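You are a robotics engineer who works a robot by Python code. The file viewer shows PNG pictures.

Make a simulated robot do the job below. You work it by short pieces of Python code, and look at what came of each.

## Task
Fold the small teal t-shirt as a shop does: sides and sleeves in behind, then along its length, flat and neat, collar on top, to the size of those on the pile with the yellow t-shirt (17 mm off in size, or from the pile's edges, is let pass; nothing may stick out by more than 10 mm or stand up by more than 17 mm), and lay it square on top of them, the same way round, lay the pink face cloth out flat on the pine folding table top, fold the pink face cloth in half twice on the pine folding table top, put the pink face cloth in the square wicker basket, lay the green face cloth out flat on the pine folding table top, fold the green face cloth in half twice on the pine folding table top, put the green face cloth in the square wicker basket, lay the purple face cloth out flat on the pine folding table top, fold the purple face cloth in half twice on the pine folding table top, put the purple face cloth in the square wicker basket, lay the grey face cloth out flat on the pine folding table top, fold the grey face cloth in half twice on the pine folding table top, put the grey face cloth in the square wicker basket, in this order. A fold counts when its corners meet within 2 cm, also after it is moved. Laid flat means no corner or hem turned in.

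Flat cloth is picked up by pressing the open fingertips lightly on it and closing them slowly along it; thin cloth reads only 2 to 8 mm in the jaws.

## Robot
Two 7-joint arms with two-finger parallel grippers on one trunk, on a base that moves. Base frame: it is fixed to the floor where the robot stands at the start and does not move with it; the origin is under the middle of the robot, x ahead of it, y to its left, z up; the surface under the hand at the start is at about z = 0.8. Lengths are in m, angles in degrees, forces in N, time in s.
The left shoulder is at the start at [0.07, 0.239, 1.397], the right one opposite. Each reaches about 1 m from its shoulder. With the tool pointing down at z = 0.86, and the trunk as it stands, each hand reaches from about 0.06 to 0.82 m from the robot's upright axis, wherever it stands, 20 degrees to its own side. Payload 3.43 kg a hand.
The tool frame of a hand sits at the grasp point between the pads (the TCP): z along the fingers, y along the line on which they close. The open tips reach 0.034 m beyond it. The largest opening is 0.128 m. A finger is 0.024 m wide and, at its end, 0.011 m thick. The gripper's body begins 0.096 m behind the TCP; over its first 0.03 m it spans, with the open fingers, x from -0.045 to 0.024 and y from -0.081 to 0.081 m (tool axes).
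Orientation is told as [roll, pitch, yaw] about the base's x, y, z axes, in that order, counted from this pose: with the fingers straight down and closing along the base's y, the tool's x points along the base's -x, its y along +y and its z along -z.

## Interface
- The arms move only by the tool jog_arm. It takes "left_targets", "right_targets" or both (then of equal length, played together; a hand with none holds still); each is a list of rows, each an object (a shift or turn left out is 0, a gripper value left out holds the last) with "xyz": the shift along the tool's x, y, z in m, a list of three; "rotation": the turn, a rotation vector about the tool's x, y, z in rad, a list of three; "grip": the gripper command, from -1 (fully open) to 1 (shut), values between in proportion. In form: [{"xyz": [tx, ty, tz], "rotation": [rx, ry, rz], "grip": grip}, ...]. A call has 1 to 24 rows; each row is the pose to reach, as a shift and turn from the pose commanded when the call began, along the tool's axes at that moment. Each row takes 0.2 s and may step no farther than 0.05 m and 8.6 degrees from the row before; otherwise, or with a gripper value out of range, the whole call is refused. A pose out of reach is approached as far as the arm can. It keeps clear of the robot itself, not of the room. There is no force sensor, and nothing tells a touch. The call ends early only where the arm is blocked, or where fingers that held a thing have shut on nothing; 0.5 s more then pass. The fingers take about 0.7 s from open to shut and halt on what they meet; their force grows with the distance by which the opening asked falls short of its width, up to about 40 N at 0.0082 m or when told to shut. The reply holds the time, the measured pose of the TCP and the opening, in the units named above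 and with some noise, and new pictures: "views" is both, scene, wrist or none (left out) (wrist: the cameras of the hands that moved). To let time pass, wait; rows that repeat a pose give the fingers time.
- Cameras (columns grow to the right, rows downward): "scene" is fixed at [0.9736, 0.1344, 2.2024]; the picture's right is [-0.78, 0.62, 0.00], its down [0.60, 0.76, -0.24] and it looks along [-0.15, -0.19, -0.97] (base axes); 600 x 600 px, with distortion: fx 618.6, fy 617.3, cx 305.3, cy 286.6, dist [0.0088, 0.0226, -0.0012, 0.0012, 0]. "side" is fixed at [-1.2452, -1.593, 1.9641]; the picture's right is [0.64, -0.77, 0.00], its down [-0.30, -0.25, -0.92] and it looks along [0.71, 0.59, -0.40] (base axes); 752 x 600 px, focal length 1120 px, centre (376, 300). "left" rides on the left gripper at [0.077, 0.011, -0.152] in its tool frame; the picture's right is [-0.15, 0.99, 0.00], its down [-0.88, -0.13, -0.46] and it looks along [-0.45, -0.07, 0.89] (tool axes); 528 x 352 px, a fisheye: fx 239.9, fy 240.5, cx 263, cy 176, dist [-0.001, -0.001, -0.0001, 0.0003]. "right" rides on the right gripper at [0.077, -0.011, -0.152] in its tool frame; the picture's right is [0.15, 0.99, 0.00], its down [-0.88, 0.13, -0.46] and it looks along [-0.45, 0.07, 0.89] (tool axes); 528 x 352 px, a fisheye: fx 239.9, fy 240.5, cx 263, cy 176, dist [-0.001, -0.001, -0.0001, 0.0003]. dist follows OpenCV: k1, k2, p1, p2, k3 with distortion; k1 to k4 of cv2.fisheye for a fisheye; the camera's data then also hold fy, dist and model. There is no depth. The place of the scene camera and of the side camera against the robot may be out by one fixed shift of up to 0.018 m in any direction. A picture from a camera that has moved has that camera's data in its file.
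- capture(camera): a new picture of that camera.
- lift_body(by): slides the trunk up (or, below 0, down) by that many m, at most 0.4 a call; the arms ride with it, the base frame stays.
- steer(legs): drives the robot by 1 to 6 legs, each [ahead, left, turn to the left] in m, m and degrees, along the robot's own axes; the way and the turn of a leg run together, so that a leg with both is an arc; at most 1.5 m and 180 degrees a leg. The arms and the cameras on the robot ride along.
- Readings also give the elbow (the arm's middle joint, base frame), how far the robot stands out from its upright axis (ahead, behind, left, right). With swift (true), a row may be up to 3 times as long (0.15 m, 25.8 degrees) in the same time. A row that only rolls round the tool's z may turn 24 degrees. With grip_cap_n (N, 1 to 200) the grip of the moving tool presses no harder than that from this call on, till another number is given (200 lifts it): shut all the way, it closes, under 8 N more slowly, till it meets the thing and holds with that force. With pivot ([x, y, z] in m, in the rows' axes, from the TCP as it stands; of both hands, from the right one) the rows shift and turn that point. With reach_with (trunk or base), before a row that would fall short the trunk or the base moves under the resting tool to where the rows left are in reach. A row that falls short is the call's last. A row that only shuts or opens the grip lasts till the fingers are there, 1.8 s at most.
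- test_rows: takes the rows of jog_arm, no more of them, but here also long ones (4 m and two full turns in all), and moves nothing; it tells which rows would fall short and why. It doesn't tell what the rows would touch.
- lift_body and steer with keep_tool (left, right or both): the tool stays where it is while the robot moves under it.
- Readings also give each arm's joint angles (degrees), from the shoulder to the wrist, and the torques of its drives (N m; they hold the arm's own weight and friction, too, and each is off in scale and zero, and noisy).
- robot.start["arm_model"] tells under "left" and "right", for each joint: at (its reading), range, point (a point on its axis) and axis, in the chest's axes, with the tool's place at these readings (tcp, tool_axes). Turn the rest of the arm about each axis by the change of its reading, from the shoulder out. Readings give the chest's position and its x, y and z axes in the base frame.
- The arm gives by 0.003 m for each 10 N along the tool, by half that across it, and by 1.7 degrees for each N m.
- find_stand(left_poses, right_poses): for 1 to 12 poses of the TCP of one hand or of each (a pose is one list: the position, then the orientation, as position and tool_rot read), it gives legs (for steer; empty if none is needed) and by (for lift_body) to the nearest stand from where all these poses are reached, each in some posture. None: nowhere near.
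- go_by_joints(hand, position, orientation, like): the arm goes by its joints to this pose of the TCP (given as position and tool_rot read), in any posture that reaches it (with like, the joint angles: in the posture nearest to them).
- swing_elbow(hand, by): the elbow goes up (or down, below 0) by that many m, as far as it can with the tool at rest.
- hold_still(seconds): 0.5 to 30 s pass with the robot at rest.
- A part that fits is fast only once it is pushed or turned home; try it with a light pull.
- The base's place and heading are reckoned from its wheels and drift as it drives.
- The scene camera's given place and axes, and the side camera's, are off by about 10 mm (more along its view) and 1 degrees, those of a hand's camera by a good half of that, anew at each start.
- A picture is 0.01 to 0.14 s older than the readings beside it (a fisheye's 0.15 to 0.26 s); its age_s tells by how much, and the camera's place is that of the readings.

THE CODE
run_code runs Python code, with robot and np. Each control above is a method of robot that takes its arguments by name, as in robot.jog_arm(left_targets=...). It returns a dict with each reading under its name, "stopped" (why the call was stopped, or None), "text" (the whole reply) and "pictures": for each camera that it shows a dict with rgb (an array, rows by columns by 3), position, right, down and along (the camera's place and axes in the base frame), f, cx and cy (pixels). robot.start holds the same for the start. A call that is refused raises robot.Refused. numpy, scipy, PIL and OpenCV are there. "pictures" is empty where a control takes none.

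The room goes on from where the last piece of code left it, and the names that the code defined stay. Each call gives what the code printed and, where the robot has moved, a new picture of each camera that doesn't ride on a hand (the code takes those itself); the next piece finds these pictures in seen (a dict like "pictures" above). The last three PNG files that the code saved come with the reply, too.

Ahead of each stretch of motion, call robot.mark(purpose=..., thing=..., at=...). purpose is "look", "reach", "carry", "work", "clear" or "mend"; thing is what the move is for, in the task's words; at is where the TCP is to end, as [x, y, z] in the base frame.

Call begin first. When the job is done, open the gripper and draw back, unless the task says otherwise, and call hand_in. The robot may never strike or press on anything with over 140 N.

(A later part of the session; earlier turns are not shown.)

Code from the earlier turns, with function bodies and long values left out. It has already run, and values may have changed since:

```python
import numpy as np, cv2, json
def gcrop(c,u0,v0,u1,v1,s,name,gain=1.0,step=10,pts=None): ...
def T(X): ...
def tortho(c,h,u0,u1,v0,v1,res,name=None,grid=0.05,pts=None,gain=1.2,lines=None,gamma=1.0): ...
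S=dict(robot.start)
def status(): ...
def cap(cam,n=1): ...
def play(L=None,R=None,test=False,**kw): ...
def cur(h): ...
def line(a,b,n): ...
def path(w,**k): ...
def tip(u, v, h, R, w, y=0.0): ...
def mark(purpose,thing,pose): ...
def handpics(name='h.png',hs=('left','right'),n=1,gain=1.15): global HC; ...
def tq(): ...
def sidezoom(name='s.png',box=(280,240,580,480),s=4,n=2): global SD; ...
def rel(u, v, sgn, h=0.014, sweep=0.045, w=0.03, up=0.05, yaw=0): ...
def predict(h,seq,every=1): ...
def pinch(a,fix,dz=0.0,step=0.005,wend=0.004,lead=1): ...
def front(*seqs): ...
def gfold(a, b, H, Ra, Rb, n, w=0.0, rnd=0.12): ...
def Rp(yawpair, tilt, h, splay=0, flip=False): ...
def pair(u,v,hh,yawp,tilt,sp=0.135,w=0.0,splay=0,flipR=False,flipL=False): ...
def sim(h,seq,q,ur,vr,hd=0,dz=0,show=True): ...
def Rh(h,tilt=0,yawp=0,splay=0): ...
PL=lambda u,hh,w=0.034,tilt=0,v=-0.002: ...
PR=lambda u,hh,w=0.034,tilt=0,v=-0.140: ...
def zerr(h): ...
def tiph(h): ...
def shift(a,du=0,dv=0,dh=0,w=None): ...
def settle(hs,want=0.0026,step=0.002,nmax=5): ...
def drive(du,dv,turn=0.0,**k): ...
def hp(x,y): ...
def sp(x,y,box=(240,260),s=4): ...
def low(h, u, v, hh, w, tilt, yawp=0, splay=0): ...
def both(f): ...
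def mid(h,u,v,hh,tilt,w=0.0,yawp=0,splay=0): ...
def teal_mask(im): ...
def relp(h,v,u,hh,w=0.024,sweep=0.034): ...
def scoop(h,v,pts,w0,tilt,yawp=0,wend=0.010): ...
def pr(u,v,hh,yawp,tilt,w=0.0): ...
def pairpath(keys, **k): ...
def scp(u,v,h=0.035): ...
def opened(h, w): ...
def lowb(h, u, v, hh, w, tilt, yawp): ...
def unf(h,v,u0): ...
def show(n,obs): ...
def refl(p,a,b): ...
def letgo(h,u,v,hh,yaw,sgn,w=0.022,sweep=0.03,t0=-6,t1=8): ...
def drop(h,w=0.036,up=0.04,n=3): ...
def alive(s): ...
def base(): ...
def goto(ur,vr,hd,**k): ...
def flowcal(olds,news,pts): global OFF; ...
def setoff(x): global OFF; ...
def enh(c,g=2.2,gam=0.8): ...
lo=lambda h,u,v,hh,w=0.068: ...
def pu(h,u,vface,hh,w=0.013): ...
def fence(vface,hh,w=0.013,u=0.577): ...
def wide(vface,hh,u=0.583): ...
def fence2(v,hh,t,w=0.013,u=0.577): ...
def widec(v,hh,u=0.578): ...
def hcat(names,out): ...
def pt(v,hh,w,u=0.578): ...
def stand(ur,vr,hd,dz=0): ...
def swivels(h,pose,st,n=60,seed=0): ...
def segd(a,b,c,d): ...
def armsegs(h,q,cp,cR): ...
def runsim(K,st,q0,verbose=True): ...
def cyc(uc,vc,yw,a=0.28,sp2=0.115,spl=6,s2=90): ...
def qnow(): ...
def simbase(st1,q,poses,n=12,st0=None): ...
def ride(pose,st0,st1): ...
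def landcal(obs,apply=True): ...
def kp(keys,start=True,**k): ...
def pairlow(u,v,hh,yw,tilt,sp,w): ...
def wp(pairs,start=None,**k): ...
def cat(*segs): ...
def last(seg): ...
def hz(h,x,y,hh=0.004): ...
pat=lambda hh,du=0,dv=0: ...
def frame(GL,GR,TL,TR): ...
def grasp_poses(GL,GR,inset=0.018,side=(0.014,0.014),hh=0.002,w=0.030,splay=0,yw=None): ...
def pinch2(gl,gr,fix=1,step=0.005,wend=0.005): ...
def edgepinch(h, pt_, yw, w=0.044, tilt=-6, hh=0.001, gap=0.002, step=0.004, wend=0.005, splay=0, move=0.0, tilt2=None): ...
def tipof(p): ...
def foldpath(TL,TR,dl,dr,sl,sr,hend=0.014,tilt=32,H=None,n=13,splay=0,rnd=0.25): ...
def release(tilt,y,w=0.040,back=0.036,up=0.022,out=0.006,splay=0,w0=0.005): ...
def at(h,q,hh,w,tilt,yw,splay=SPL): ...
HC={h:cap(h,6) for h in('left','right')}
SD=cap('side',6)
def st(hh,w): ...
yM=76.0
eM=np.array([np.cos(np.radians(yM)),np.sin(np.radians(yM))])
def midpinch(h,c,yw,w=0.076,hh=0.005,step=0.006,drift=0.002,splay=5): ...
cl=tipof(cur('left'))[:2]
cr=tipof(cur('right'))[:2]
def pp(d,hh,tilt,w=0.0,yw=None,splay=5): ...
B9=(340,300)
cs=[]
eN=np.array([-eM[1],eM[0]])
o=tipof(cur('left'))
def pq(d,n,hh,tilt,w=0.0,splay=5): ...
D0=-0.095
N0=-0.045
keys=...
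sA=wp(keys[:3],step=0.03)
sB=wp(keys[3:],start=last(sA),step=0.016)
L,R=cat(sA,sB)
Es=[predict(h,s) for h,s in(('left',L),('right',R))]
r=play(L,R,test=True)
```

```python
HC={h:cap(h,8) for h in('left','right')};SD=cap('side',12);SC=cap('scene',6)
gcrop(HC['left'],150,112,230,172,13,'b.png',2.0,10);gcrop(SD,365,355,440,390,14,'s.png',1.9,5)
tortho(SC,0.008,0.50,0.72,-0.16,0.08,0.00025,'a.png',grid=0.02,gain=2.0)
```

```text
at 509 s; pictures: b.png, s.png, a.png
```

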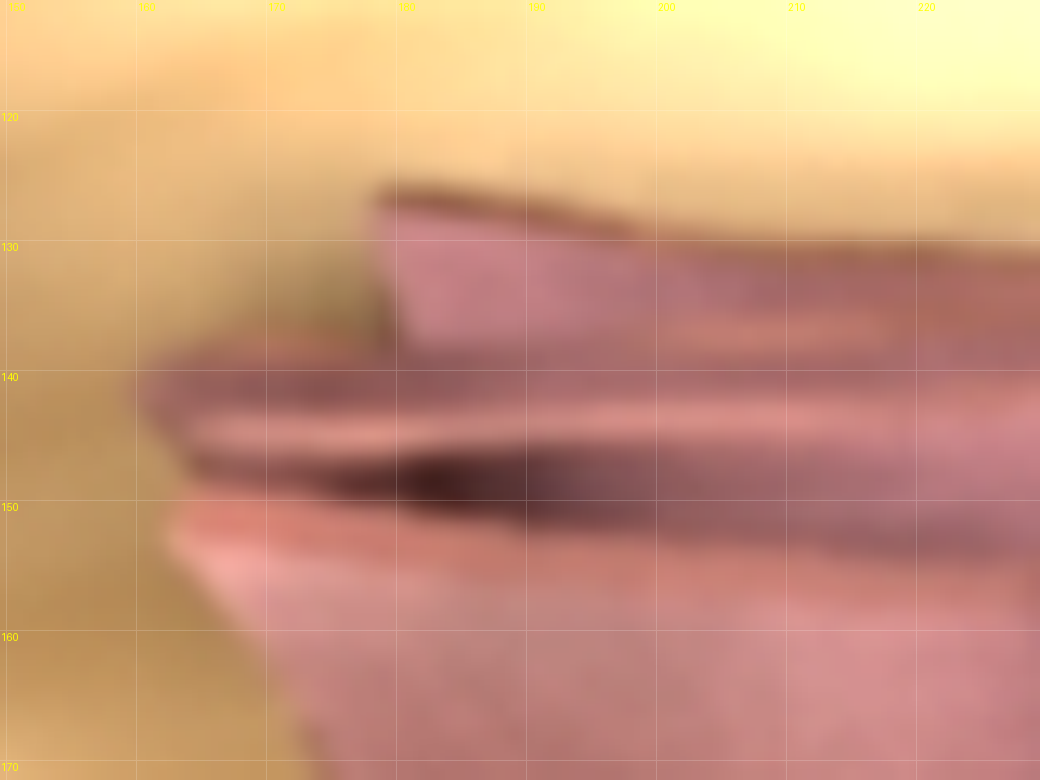

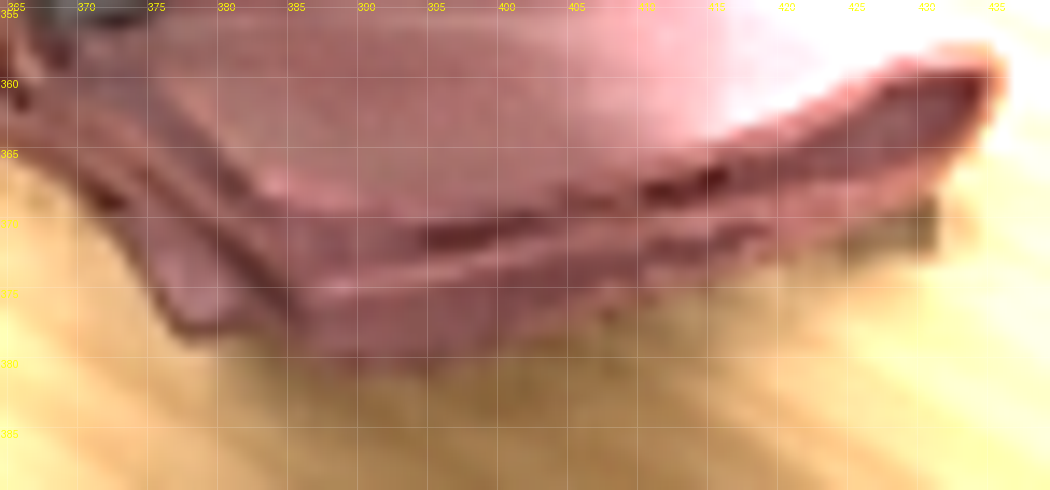

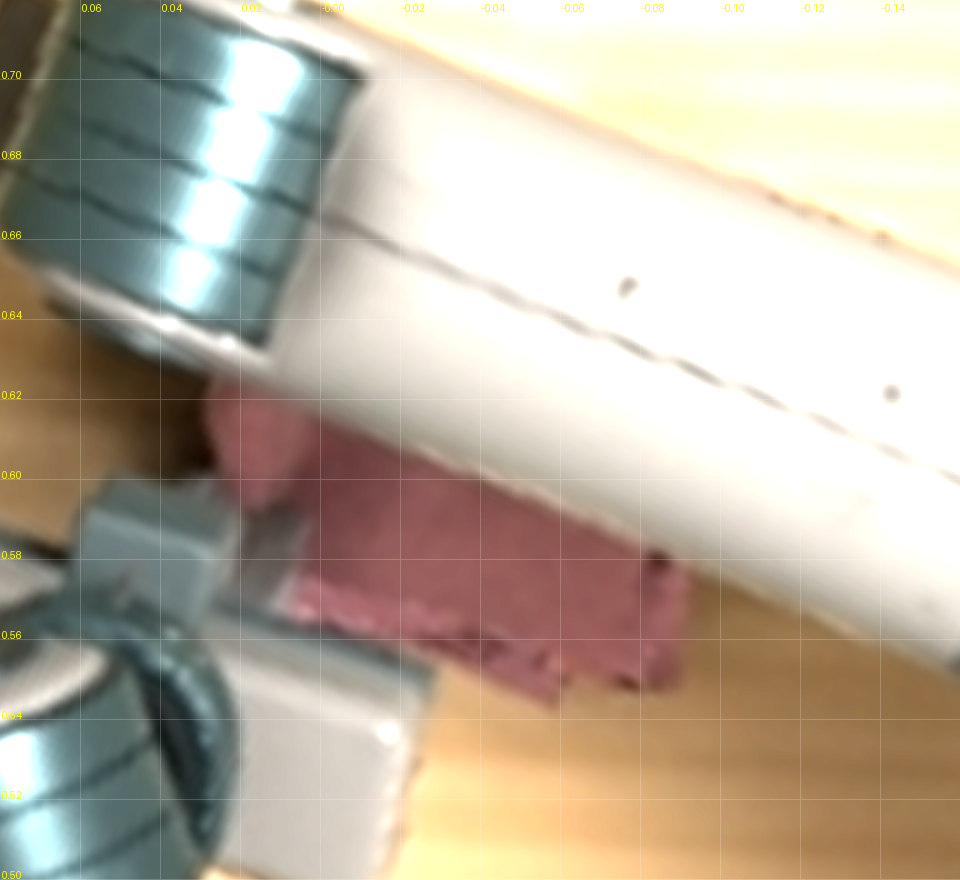

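```python
p,Rl,_=cur('left');t=T(p+Rl@np.array([0,0.004,0.034]))   # lower finger's inner tip (the +y one)
def LB(d,n,dh,w,tilt): q=t[:2]+eM*d+eN*n;return tip(q[0],q[1],t[2]+dh,Rh('left',tilt,yM,5),w,y=w/2)
s=[LB(0,0,0.001,0.016,-20),LB(0.002,0,0.002,0.028,-20),LB(0.006,0.002,0.003,0.034,-20),LB(0.018,0.016,0.006,0.034,-17),LB(0.022,0.04,0.014,0.034,-12)]
hov=tip(0.525,-0.045,0.06,Rh('left',0,yM,0),0.004)
L=s+path([s[-1],tip(0.535,0.035,0.065,Rh('left',-4,yM,3),0.02),hov],step=0.03)
E=predict('left',L);r=play(L,None,test=True)
if 'every row is in reach' in r['text'] and E[:,1].max()<0.468:
    mark('mend','pink face cloth',hov);play(L,None);status();HC={h:cap(h,6) for h in('left','right')};SD=cap('side',10);SC=cap('scene',6)
    tortho(HC['left'],0.004,0.50,0.66,-0.13,0.07,0.0002,'b.png',grid=0.01,gain=2.0);gcrop(SD,355,340,445,395,11,'s.png',1.9,5)
    tortho(SC,0.008,0.50,0.72,-0.16,0.08,0.00025,'a.png',grid=0.02,gain=2.0)
```

```text
left elbow v range 0.29 0.43 h min 0.31 end [0.52 0.29 0.31] q [47, 15, -86, 111, 48, -97, 79] res 0.0001
test 10 rows: every row is in reach
left tcp [ 0.5262 -0.0448  0.0941] err [1.2 0.2 0.1] ori [-13.7  -0.    0.2] w 0.0046 elbow [0.52 0.29 0.31] q [47, 15, -87, 112, 48, -97, 80]
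right tcp [0.6906 0.0083 0.0493] err [0.7 1.1 0.5] ori [163.4 -18.    9.9] w 0.0084 elbow [ 0.6  -0.18  0.44] q [70, -7, -116, 58, 88, -80, -95]
t 511.8 stopped None chest z 1.3951
at 512 s; pictures: scene, side, b.png, s.png, a.png
```

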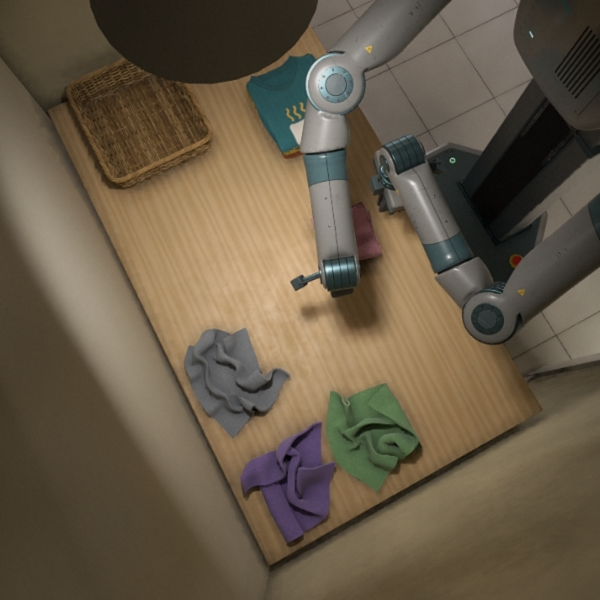

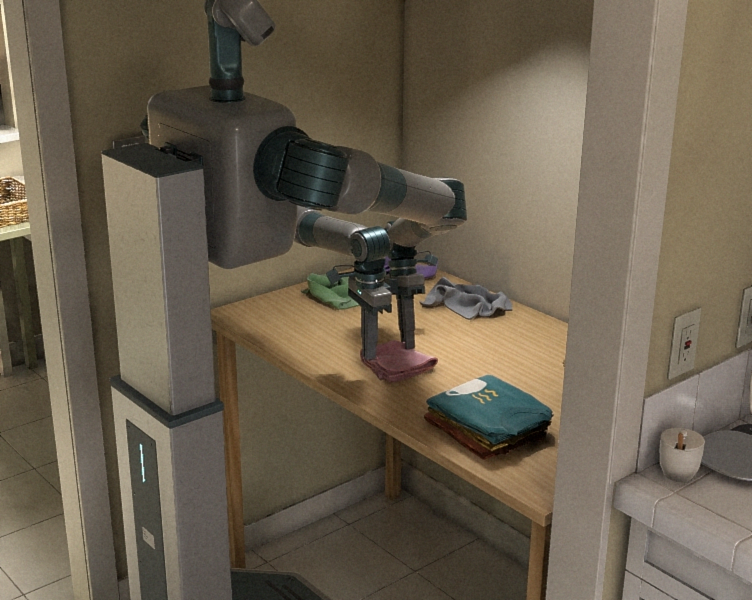

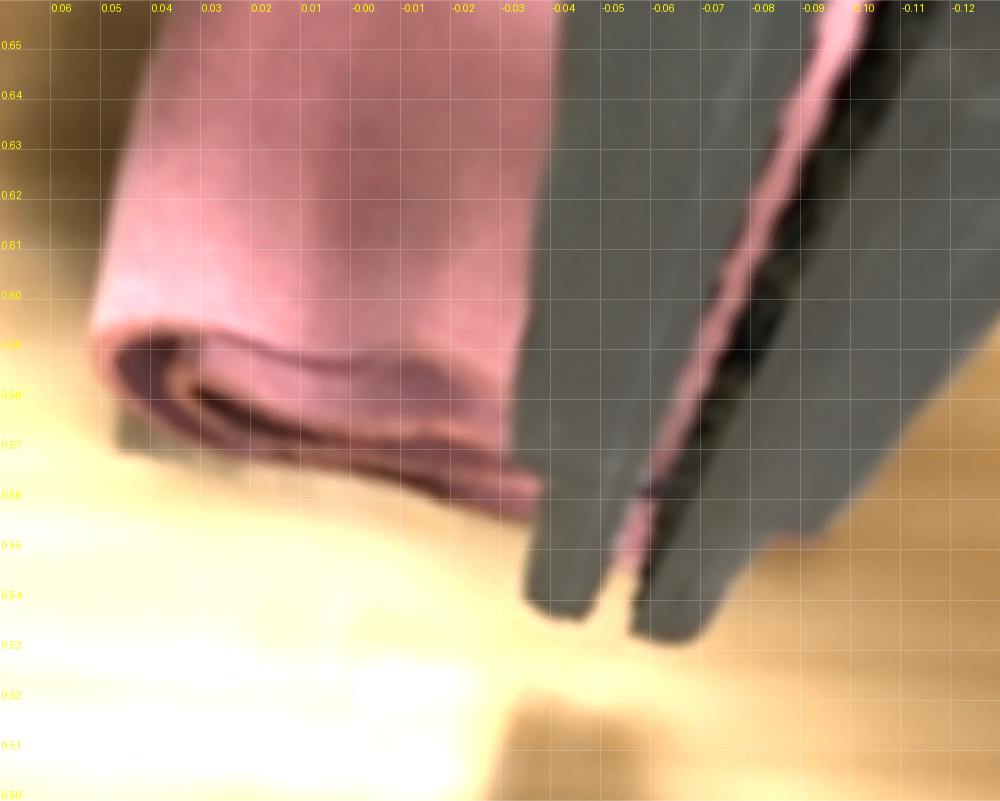

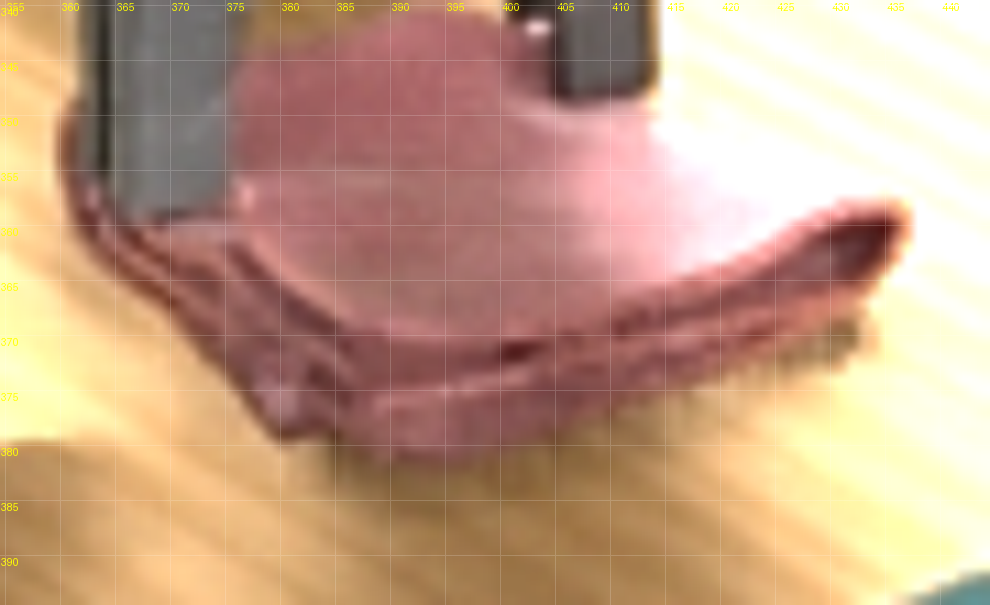

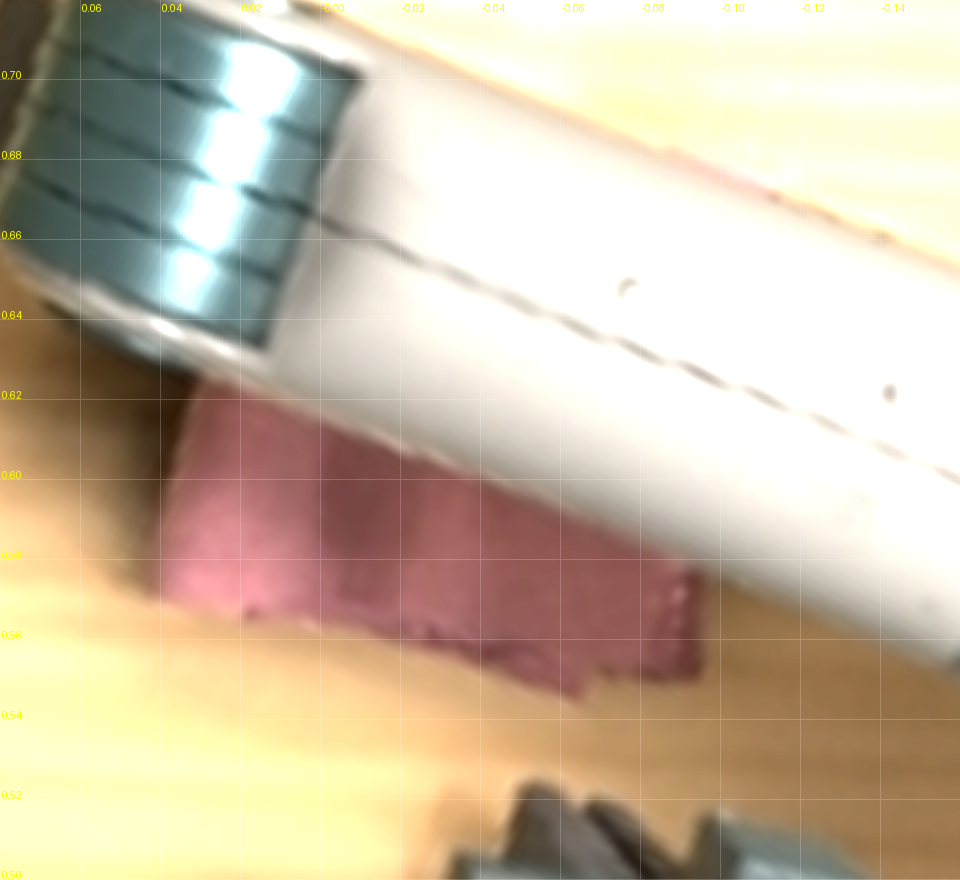

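```python
c=np.array([0.556,-0.053])+eN*0.012
f=lambda d,hh,n=0: at('left',c-eM*d+eN*n,hh,0.004,0,yM,0)
L=path([cur('left'),f(0,0.035,0.002),f(0,0.012,0.001)],step=0.02)+[f(0,0.005),f(0,0.0015),f(0,0.0015)]+[f(d,0.0015,-0.0005) for d in(0.004,0.010,0.016,0.022,0.026,0.026)]+[f(0.026,0.008,0.002),f(0.024,0.03,0.012),f(0.0,0.06,0.03)]
mark('mend','pink face cloth',f(0.026,0.002));play(L,None);status();HC={h:cap(h,6) for h in('left','right')};SD=cap('side',10);SC=cap('scene',6)
tortho(HC['left'],0.004,0.50,0.66,-0.13,0.07,0.0002,'b.png',grid=0.01,gain=2.0);gcrop(SD,355,340,445,395,11,'s.png',1.9,5)
tortho(SC,0.008,0.50,0.72,-0.16,0.08,0.00025,'a.png',grid=0.02,gain=2.0)
```

```text
left tcp [ 0.516  -0.0428  0.0945] err [0.8 0.  0.5] ori [-13.8  -0.2   0.1] w 0.0041 elbow [0.51 0.29 0.31] q [46, 15, -87, 114, 47, -98, 80]
right tcp [0.6905 0.0083 0.0493] err [0.6 1.1 0.5] ori [163.4 -18.   10. ] w 0.0084 elbow [ 0.6  -0.18  0.44] q [70, -7, -116, 58, 88, -80, -95]
t 515.7 stopped None chest z 1.3957
at 516 s; pictures: scene, side, b.png, s.png, a.png
```

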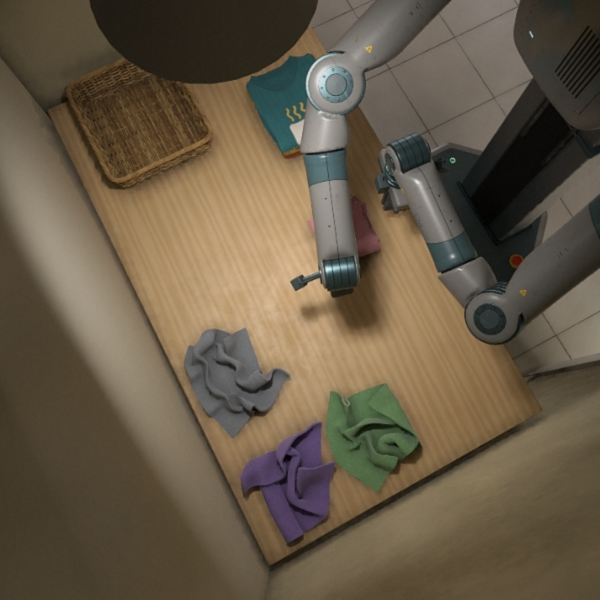

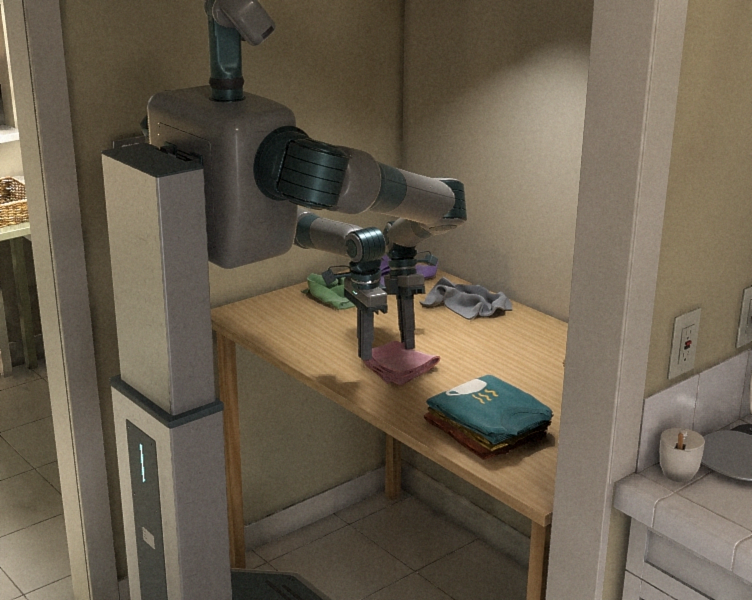

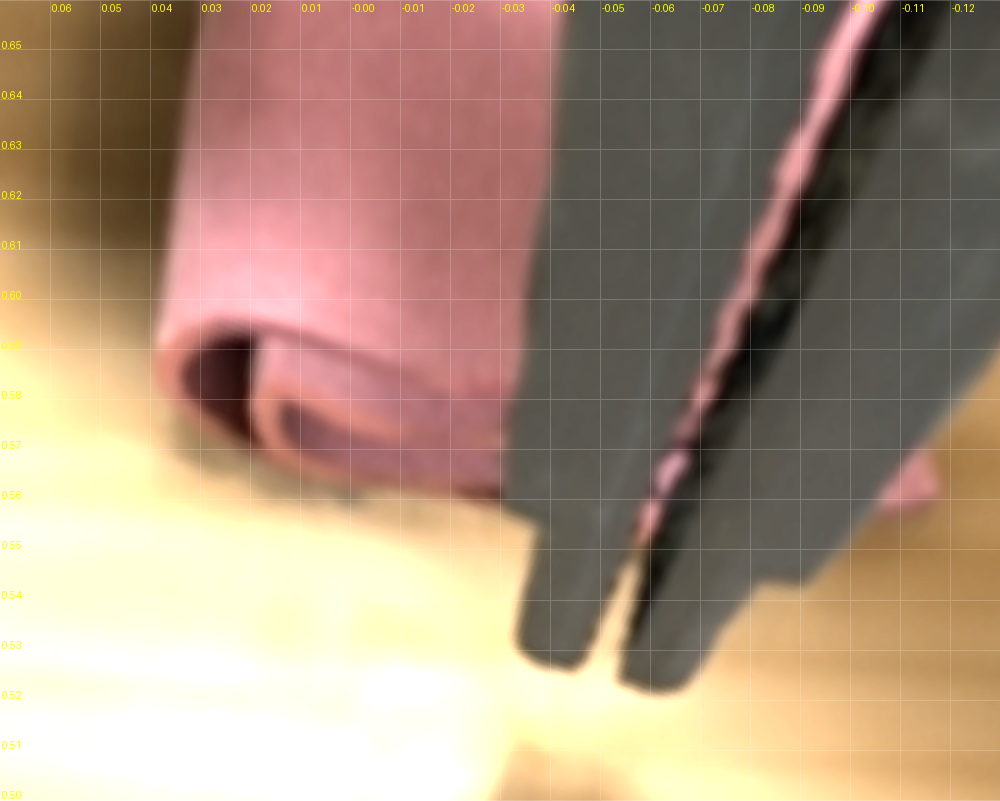

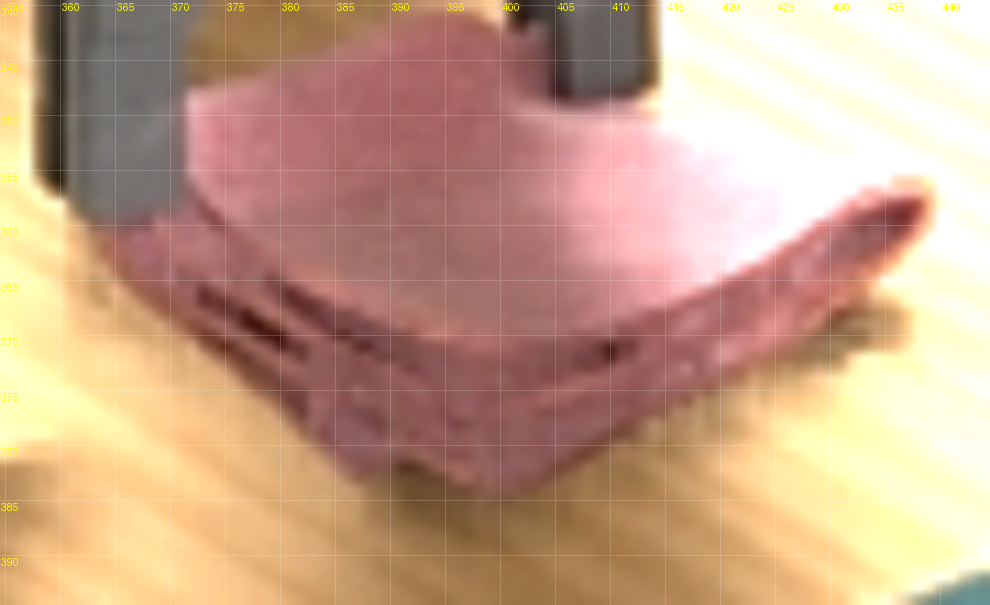

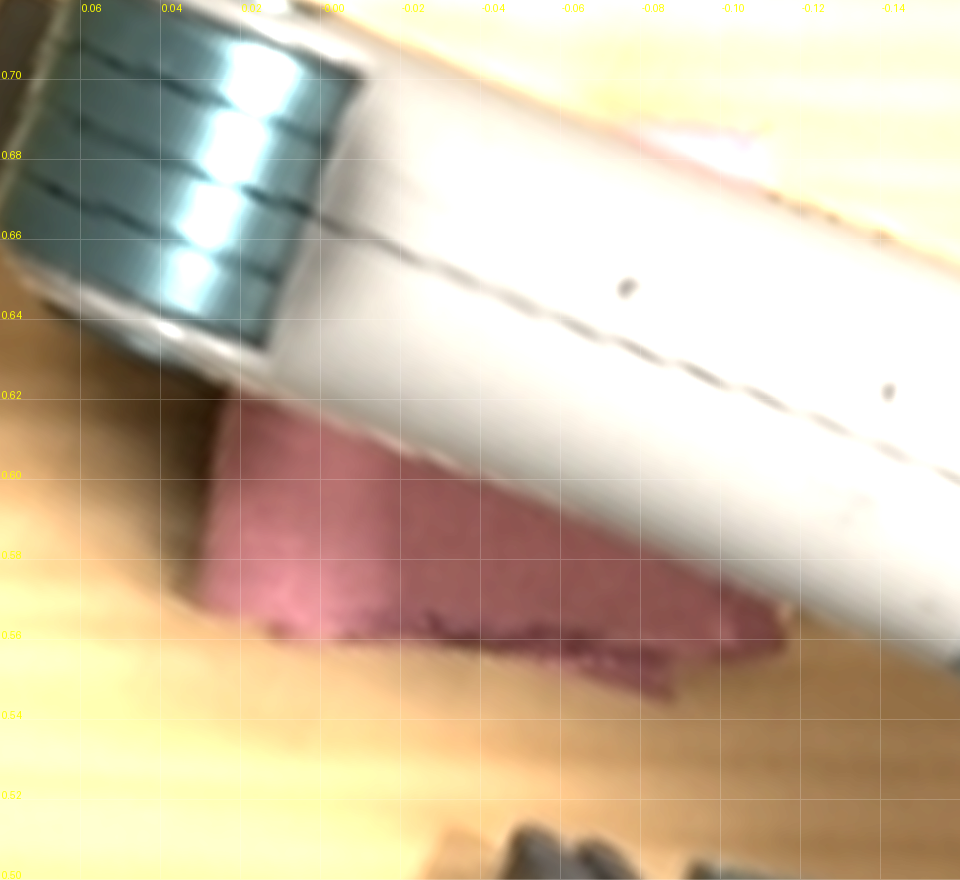

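```python
p,Rr,_=cur('right');t=T(p+Rr@np.array([0,-0.004,0.034]))
def RBk(d,n,dh,w,tilt): q=t[:2]+eM*d+eN*n;return tip(q[0],q[1],t[2]+dh,Rh('right',tilt,yM,5),w,y=-w/2)
s=[RBk(0,0,0.001,0.016,-20),RBk(0.002,0,0.002,0.028,-20),RBk(0.006,-0.002,0.003,0.034,-20),RBk(0.018,-0.016,0.006,0.034,-17),RBk(0.022,-0.04,0.014,0.034,-12)]
hr=tip(0.675,-0.085,0.085,Rh('right',5,80,5),0.064);hl=tip(0.565,-0.065,0.085,Rh('left',5,80,5),0.064)
R=s+path([s[-1],tip(0.72,0.0,0.085,Rh('right',-4,yM,5),0.05),hr],step=0.03)
L=[cur('left')]*6+line(cur('left'),hl,len(R)-6)
r=play(L,R,test=True)
if 'every row is in reach' in r['text']:
    mark('mend','pink face cloth',hr);play(L,R);status();handpics(n=4,gain=1.4);SD=cap('side',10);gcrop(SD,355,330,445,395,11,'s.png',1.9,5)
```

```text
test 11 rows: every row is in reach
left tcp [ 0.5631 -0.0675  0.1189] err [ 1.5 -0.1  0.2] ori [-10.5   3.9  -5.4] w 0.0638 elbow [0.54 0.25 0.33] q [50, 10, -86, 109, 46, -103, 84]
right tcp [ 0.6786 -0.0884  0.1182] err [ 1.2  0.1 -0.5] ori [170.2   5.8   4.3] w 0.0626 elbow [ 0.6 -0.4  0.5] q [78, 23, -111, 96, 80, -62, -94]
t 518.5 stopped None chest z 1.3954
at 518 s; pictures: scene, side, h.png, s.png
```

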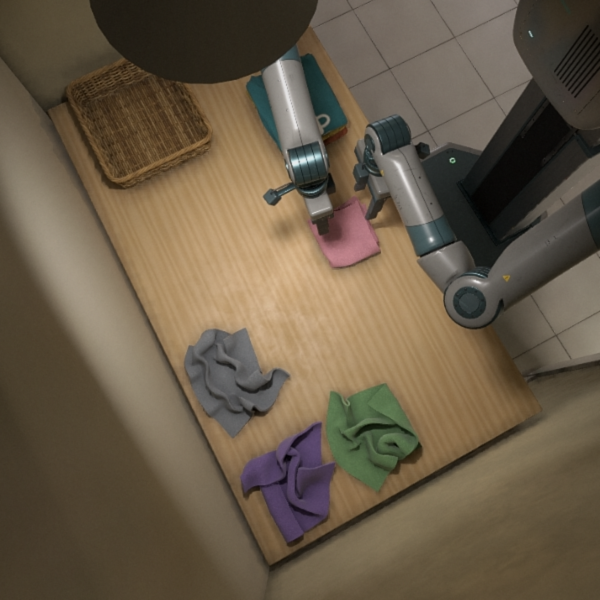

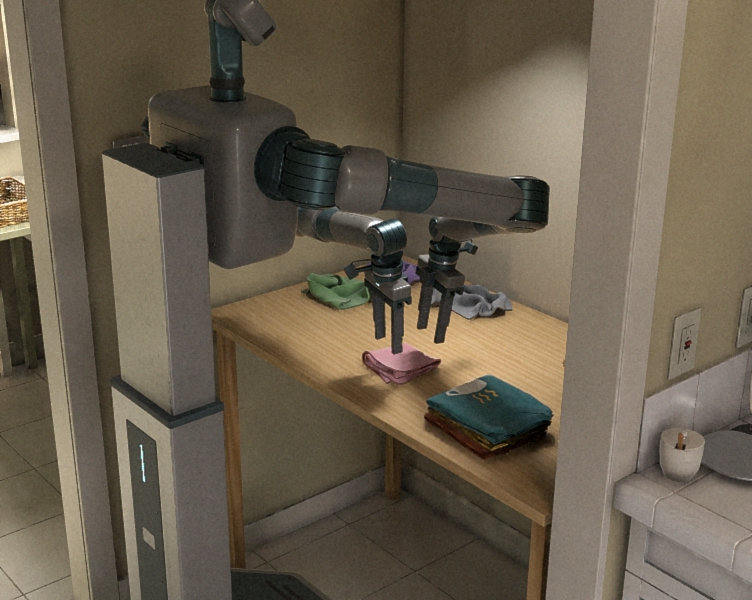

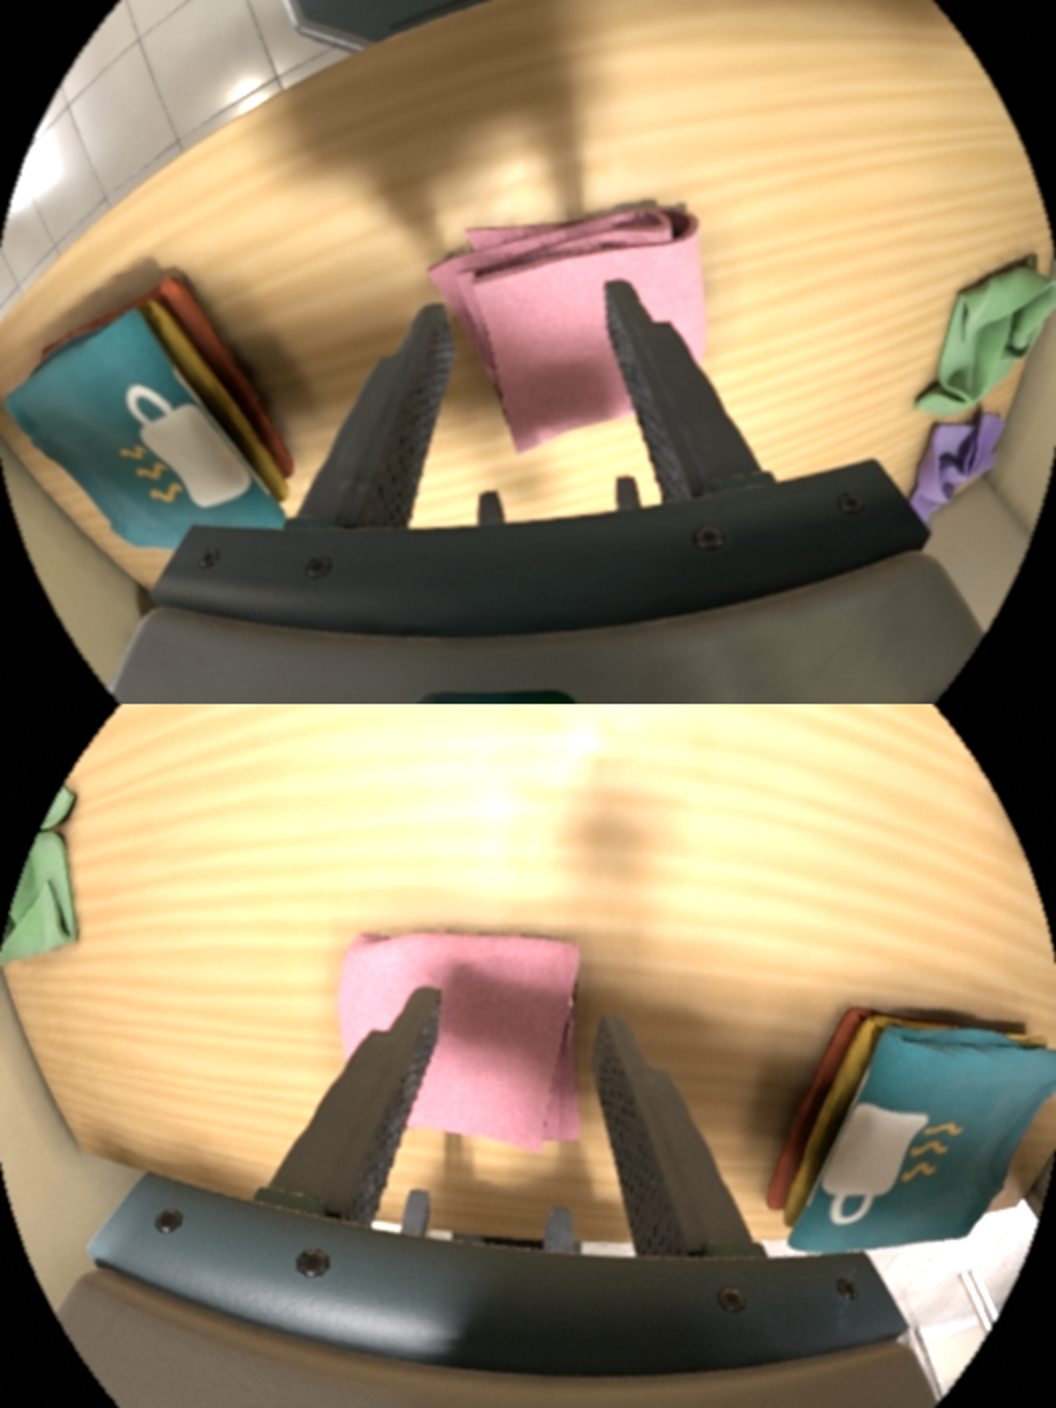

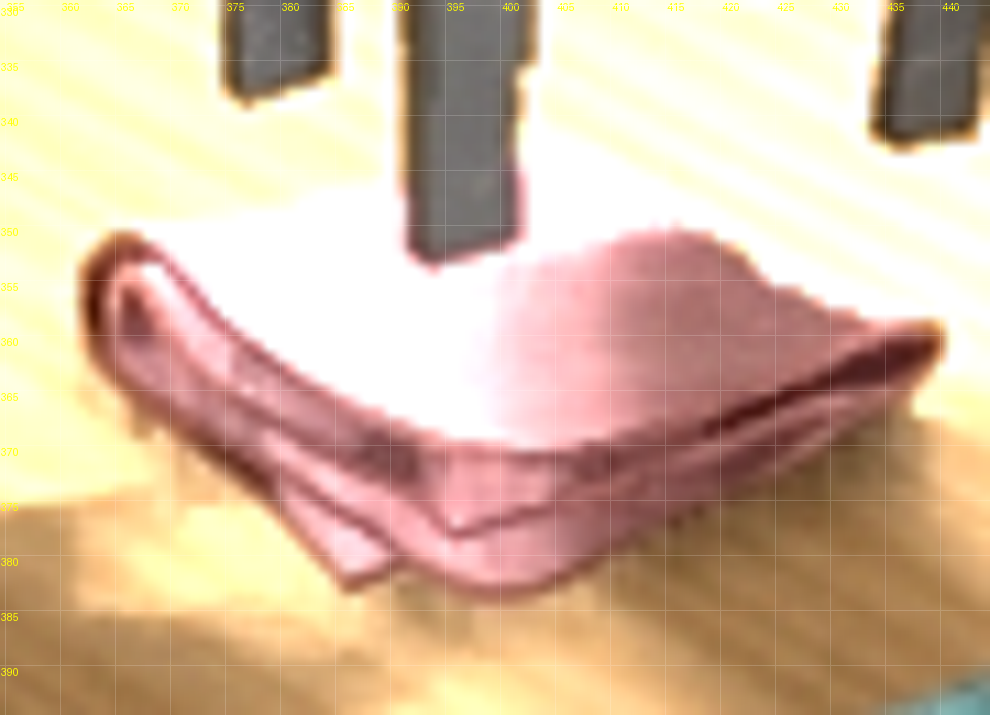

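```python
HC={h:cap(h,8) for h in('left','right')}
gcrop(HC['left'],200,95,360,235,7,'b.png',1.25,10);gcrop(HC['right'],160,105,305,235,7,'a.png',1.2,10)
show('c1',[(HC['left'],hp(466,230)),(SD,(386,383))])
show('c2',[(HC['left'],hp(428,269)),(HC['right'],hp(579,1139))])
show('c3',[(HC['left'],hp(461,270)),(SD,(395.7,378.3))])
show('c4',[(HC['left'],hp(473,280)),(HC['right'],hp(541,1151))])
show('far top',[(HC['left'],hp(520,452)),(HC['right'],hp(579,944)),(SD,(440,360))])
```

```text
c1 [ 0.5455 -0.0854  0.0009] [0.0012 0.0012]
c2 [ 0.5565 -0.1145  0.0114] [0.0021 0.0021]
c3 [ 0.5643 -0.0958  0.0104] [0.0002 0.0002]
c4 [ 0.5637 -0.0907  0.0325] [0.0023 0.0023]
far top [ 0.6912 -0.1088  0.0229] [0.0027 0.0029 0.0019]
at 518 s; pictures: b.png, a.png
```

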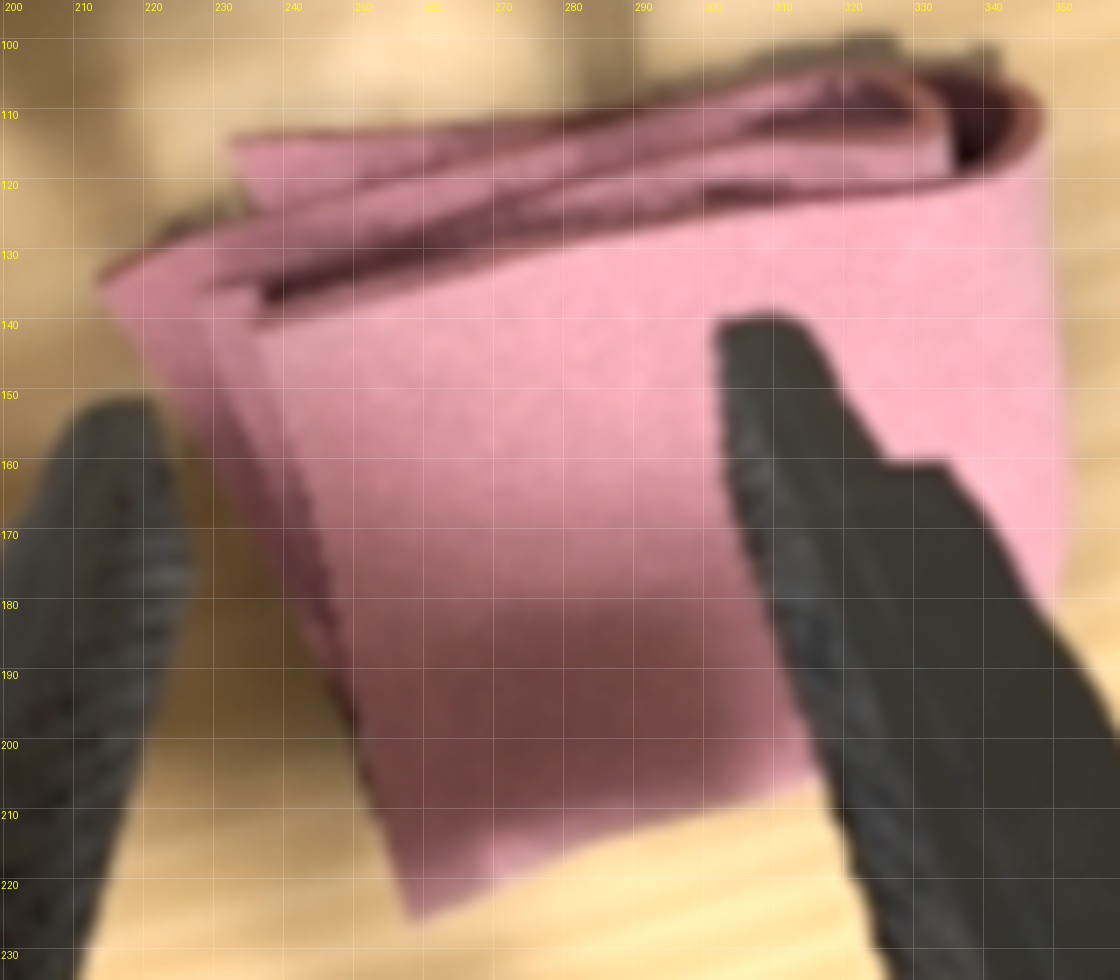

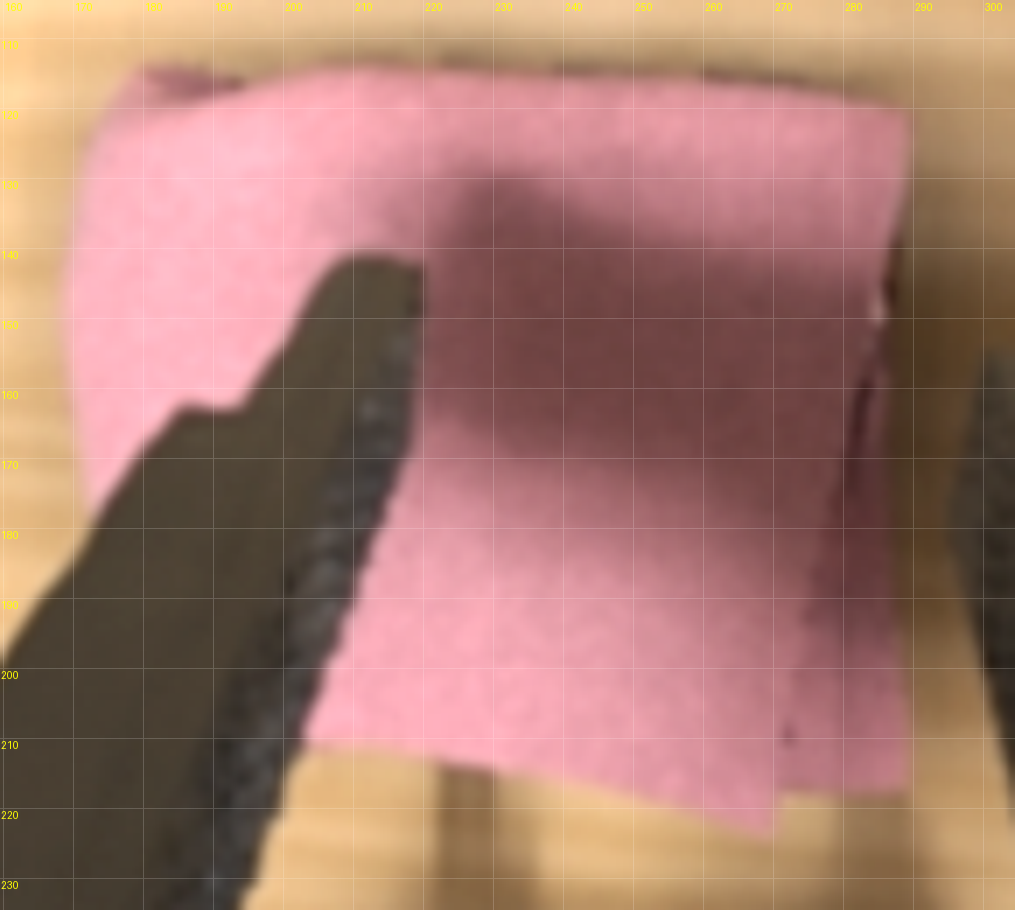

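```python
def epinch(h,pt_,yw,sg,w=0.062,tilt=5,tilt2=11,hh=0.005,gap=0.003,step=0.005,wend=0.012,splay=5):
    # sg=+1: the edge faces 'ahead' (yw), sg=-1: it faces back. tilt>0 lowers the outer finger. The inner finger pins.
    e=np.array([np.cos(np.radians(yw)),np.sin(np.radians(yw))])*sg;pin=np.array(pt_[:2])+e*(gap-w)
    def P(x,g):
        f=(w-x)/(w-wend);p,R,_=tip(pin[0],pin[1],hh,Rh(h,-sg*(tilt+(tilt2-tilt)*f**1.5),yw,splay),x,y=sg*(-1 if h=='left' else 1)*x/2);return (p,R,g)
    ws=list(np.arange(w-step,wend+0.006,-step))
    return P(w,w),[P(x,x) for x in ws],[P(wend+0.003,0.0),P(wend,0.0)],pin
yG=84.0
gl,pl,pl2,pinl=epinch('left',(0.578,-0.097),yG,-1,tilt=4,tilt2=10,hh=0.012)
gr,pr_,pr2,pinr=epinch('right',(0.678,-0.109),yG,-1,tilt=2.5,tilt2=6,hh=0.012,gap=0.004)
s1=wp([(shift(gl,dh=0.04),shift(gr,dh=0.04)),(shift(gl,dh=0.012),shift(gr,dh=0.012))],step=0.02);s1=cat(s1,[[shift(gl,dh=0.003),gl],[shift(gr,dh=0.003),gr]])
L,R=cat(s1,[pl,pr_]);r=play(L,R,test=True)
if 'every row is in reach' in r['text']:
    mark('mend','pink face cloth',gl);play(L,R);print([(S[h+'_width'],round(tiph(h),4),round(zerr(h),4)) for h in('left','right')]);handpics(n=3,gain=1.4);SD=cap('side',8);gcrop(SD,355,330,445,395,11,'s.png',1.6,5)
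```

```text
test 15 rows: every row is in reach
STOPPED time_s: 522.7
left_position: [0.5561, -0.1641, 0.845]
left_tool_rot: [8.1, -4.9, -17.0]
left_width: 0.0226
left_joint angles: [47.1, 9.1, -89.4, 97.9, 41.0, -96.9, 81.9]
left_joint torques: [26.85, -5.53, 7.61, 1.22, 0.28, -0.39, 0.07]
left_elbow: [0.551, 0.147, 1.104]
right_position: [0.6578, -0.1919, 0.8441]
right_tool_rot: [-5.0, -5.2, 164.4]
right_width: 0.0217
right_joint angles: [71.2, 17.1, -112.4, 84.8, 79.1, -57.7, -102.0]
right_joint torques: [25.53, 0.29, 7.73, 2.88, -0.2, 0.28, 0.2]
right_elbow: [0.52, -0.469, 1.249]
left joints allow a turn about the tool's z of: [280.0, -130.0]
right joints allow a turn about the tool's z of: [310.0, -70.0]
trunk travel left (down, up): [-0.876, 0.064]
robot x, y, heading: [0.1217, -0.0557, -10.0]
stands out: [0.66, 0.3, 0.33, 0.42]
chest position: [0.1298, -0.0571, 1.395]
chest axes: [[0.9842, -0.177, -0.0038], [0.177, 0.9842, 0.0005], [0.0036, -0.0012, 1.0]]
stopped in row 15 (left hand): the held thing left the tool; the commanded pose is now the measured one
[(0.0226, 0.0135, 0.0), (0.0217, 0.0124, 0.0)]
at 523 s; pictures: scene, side, h.png, s.png
```

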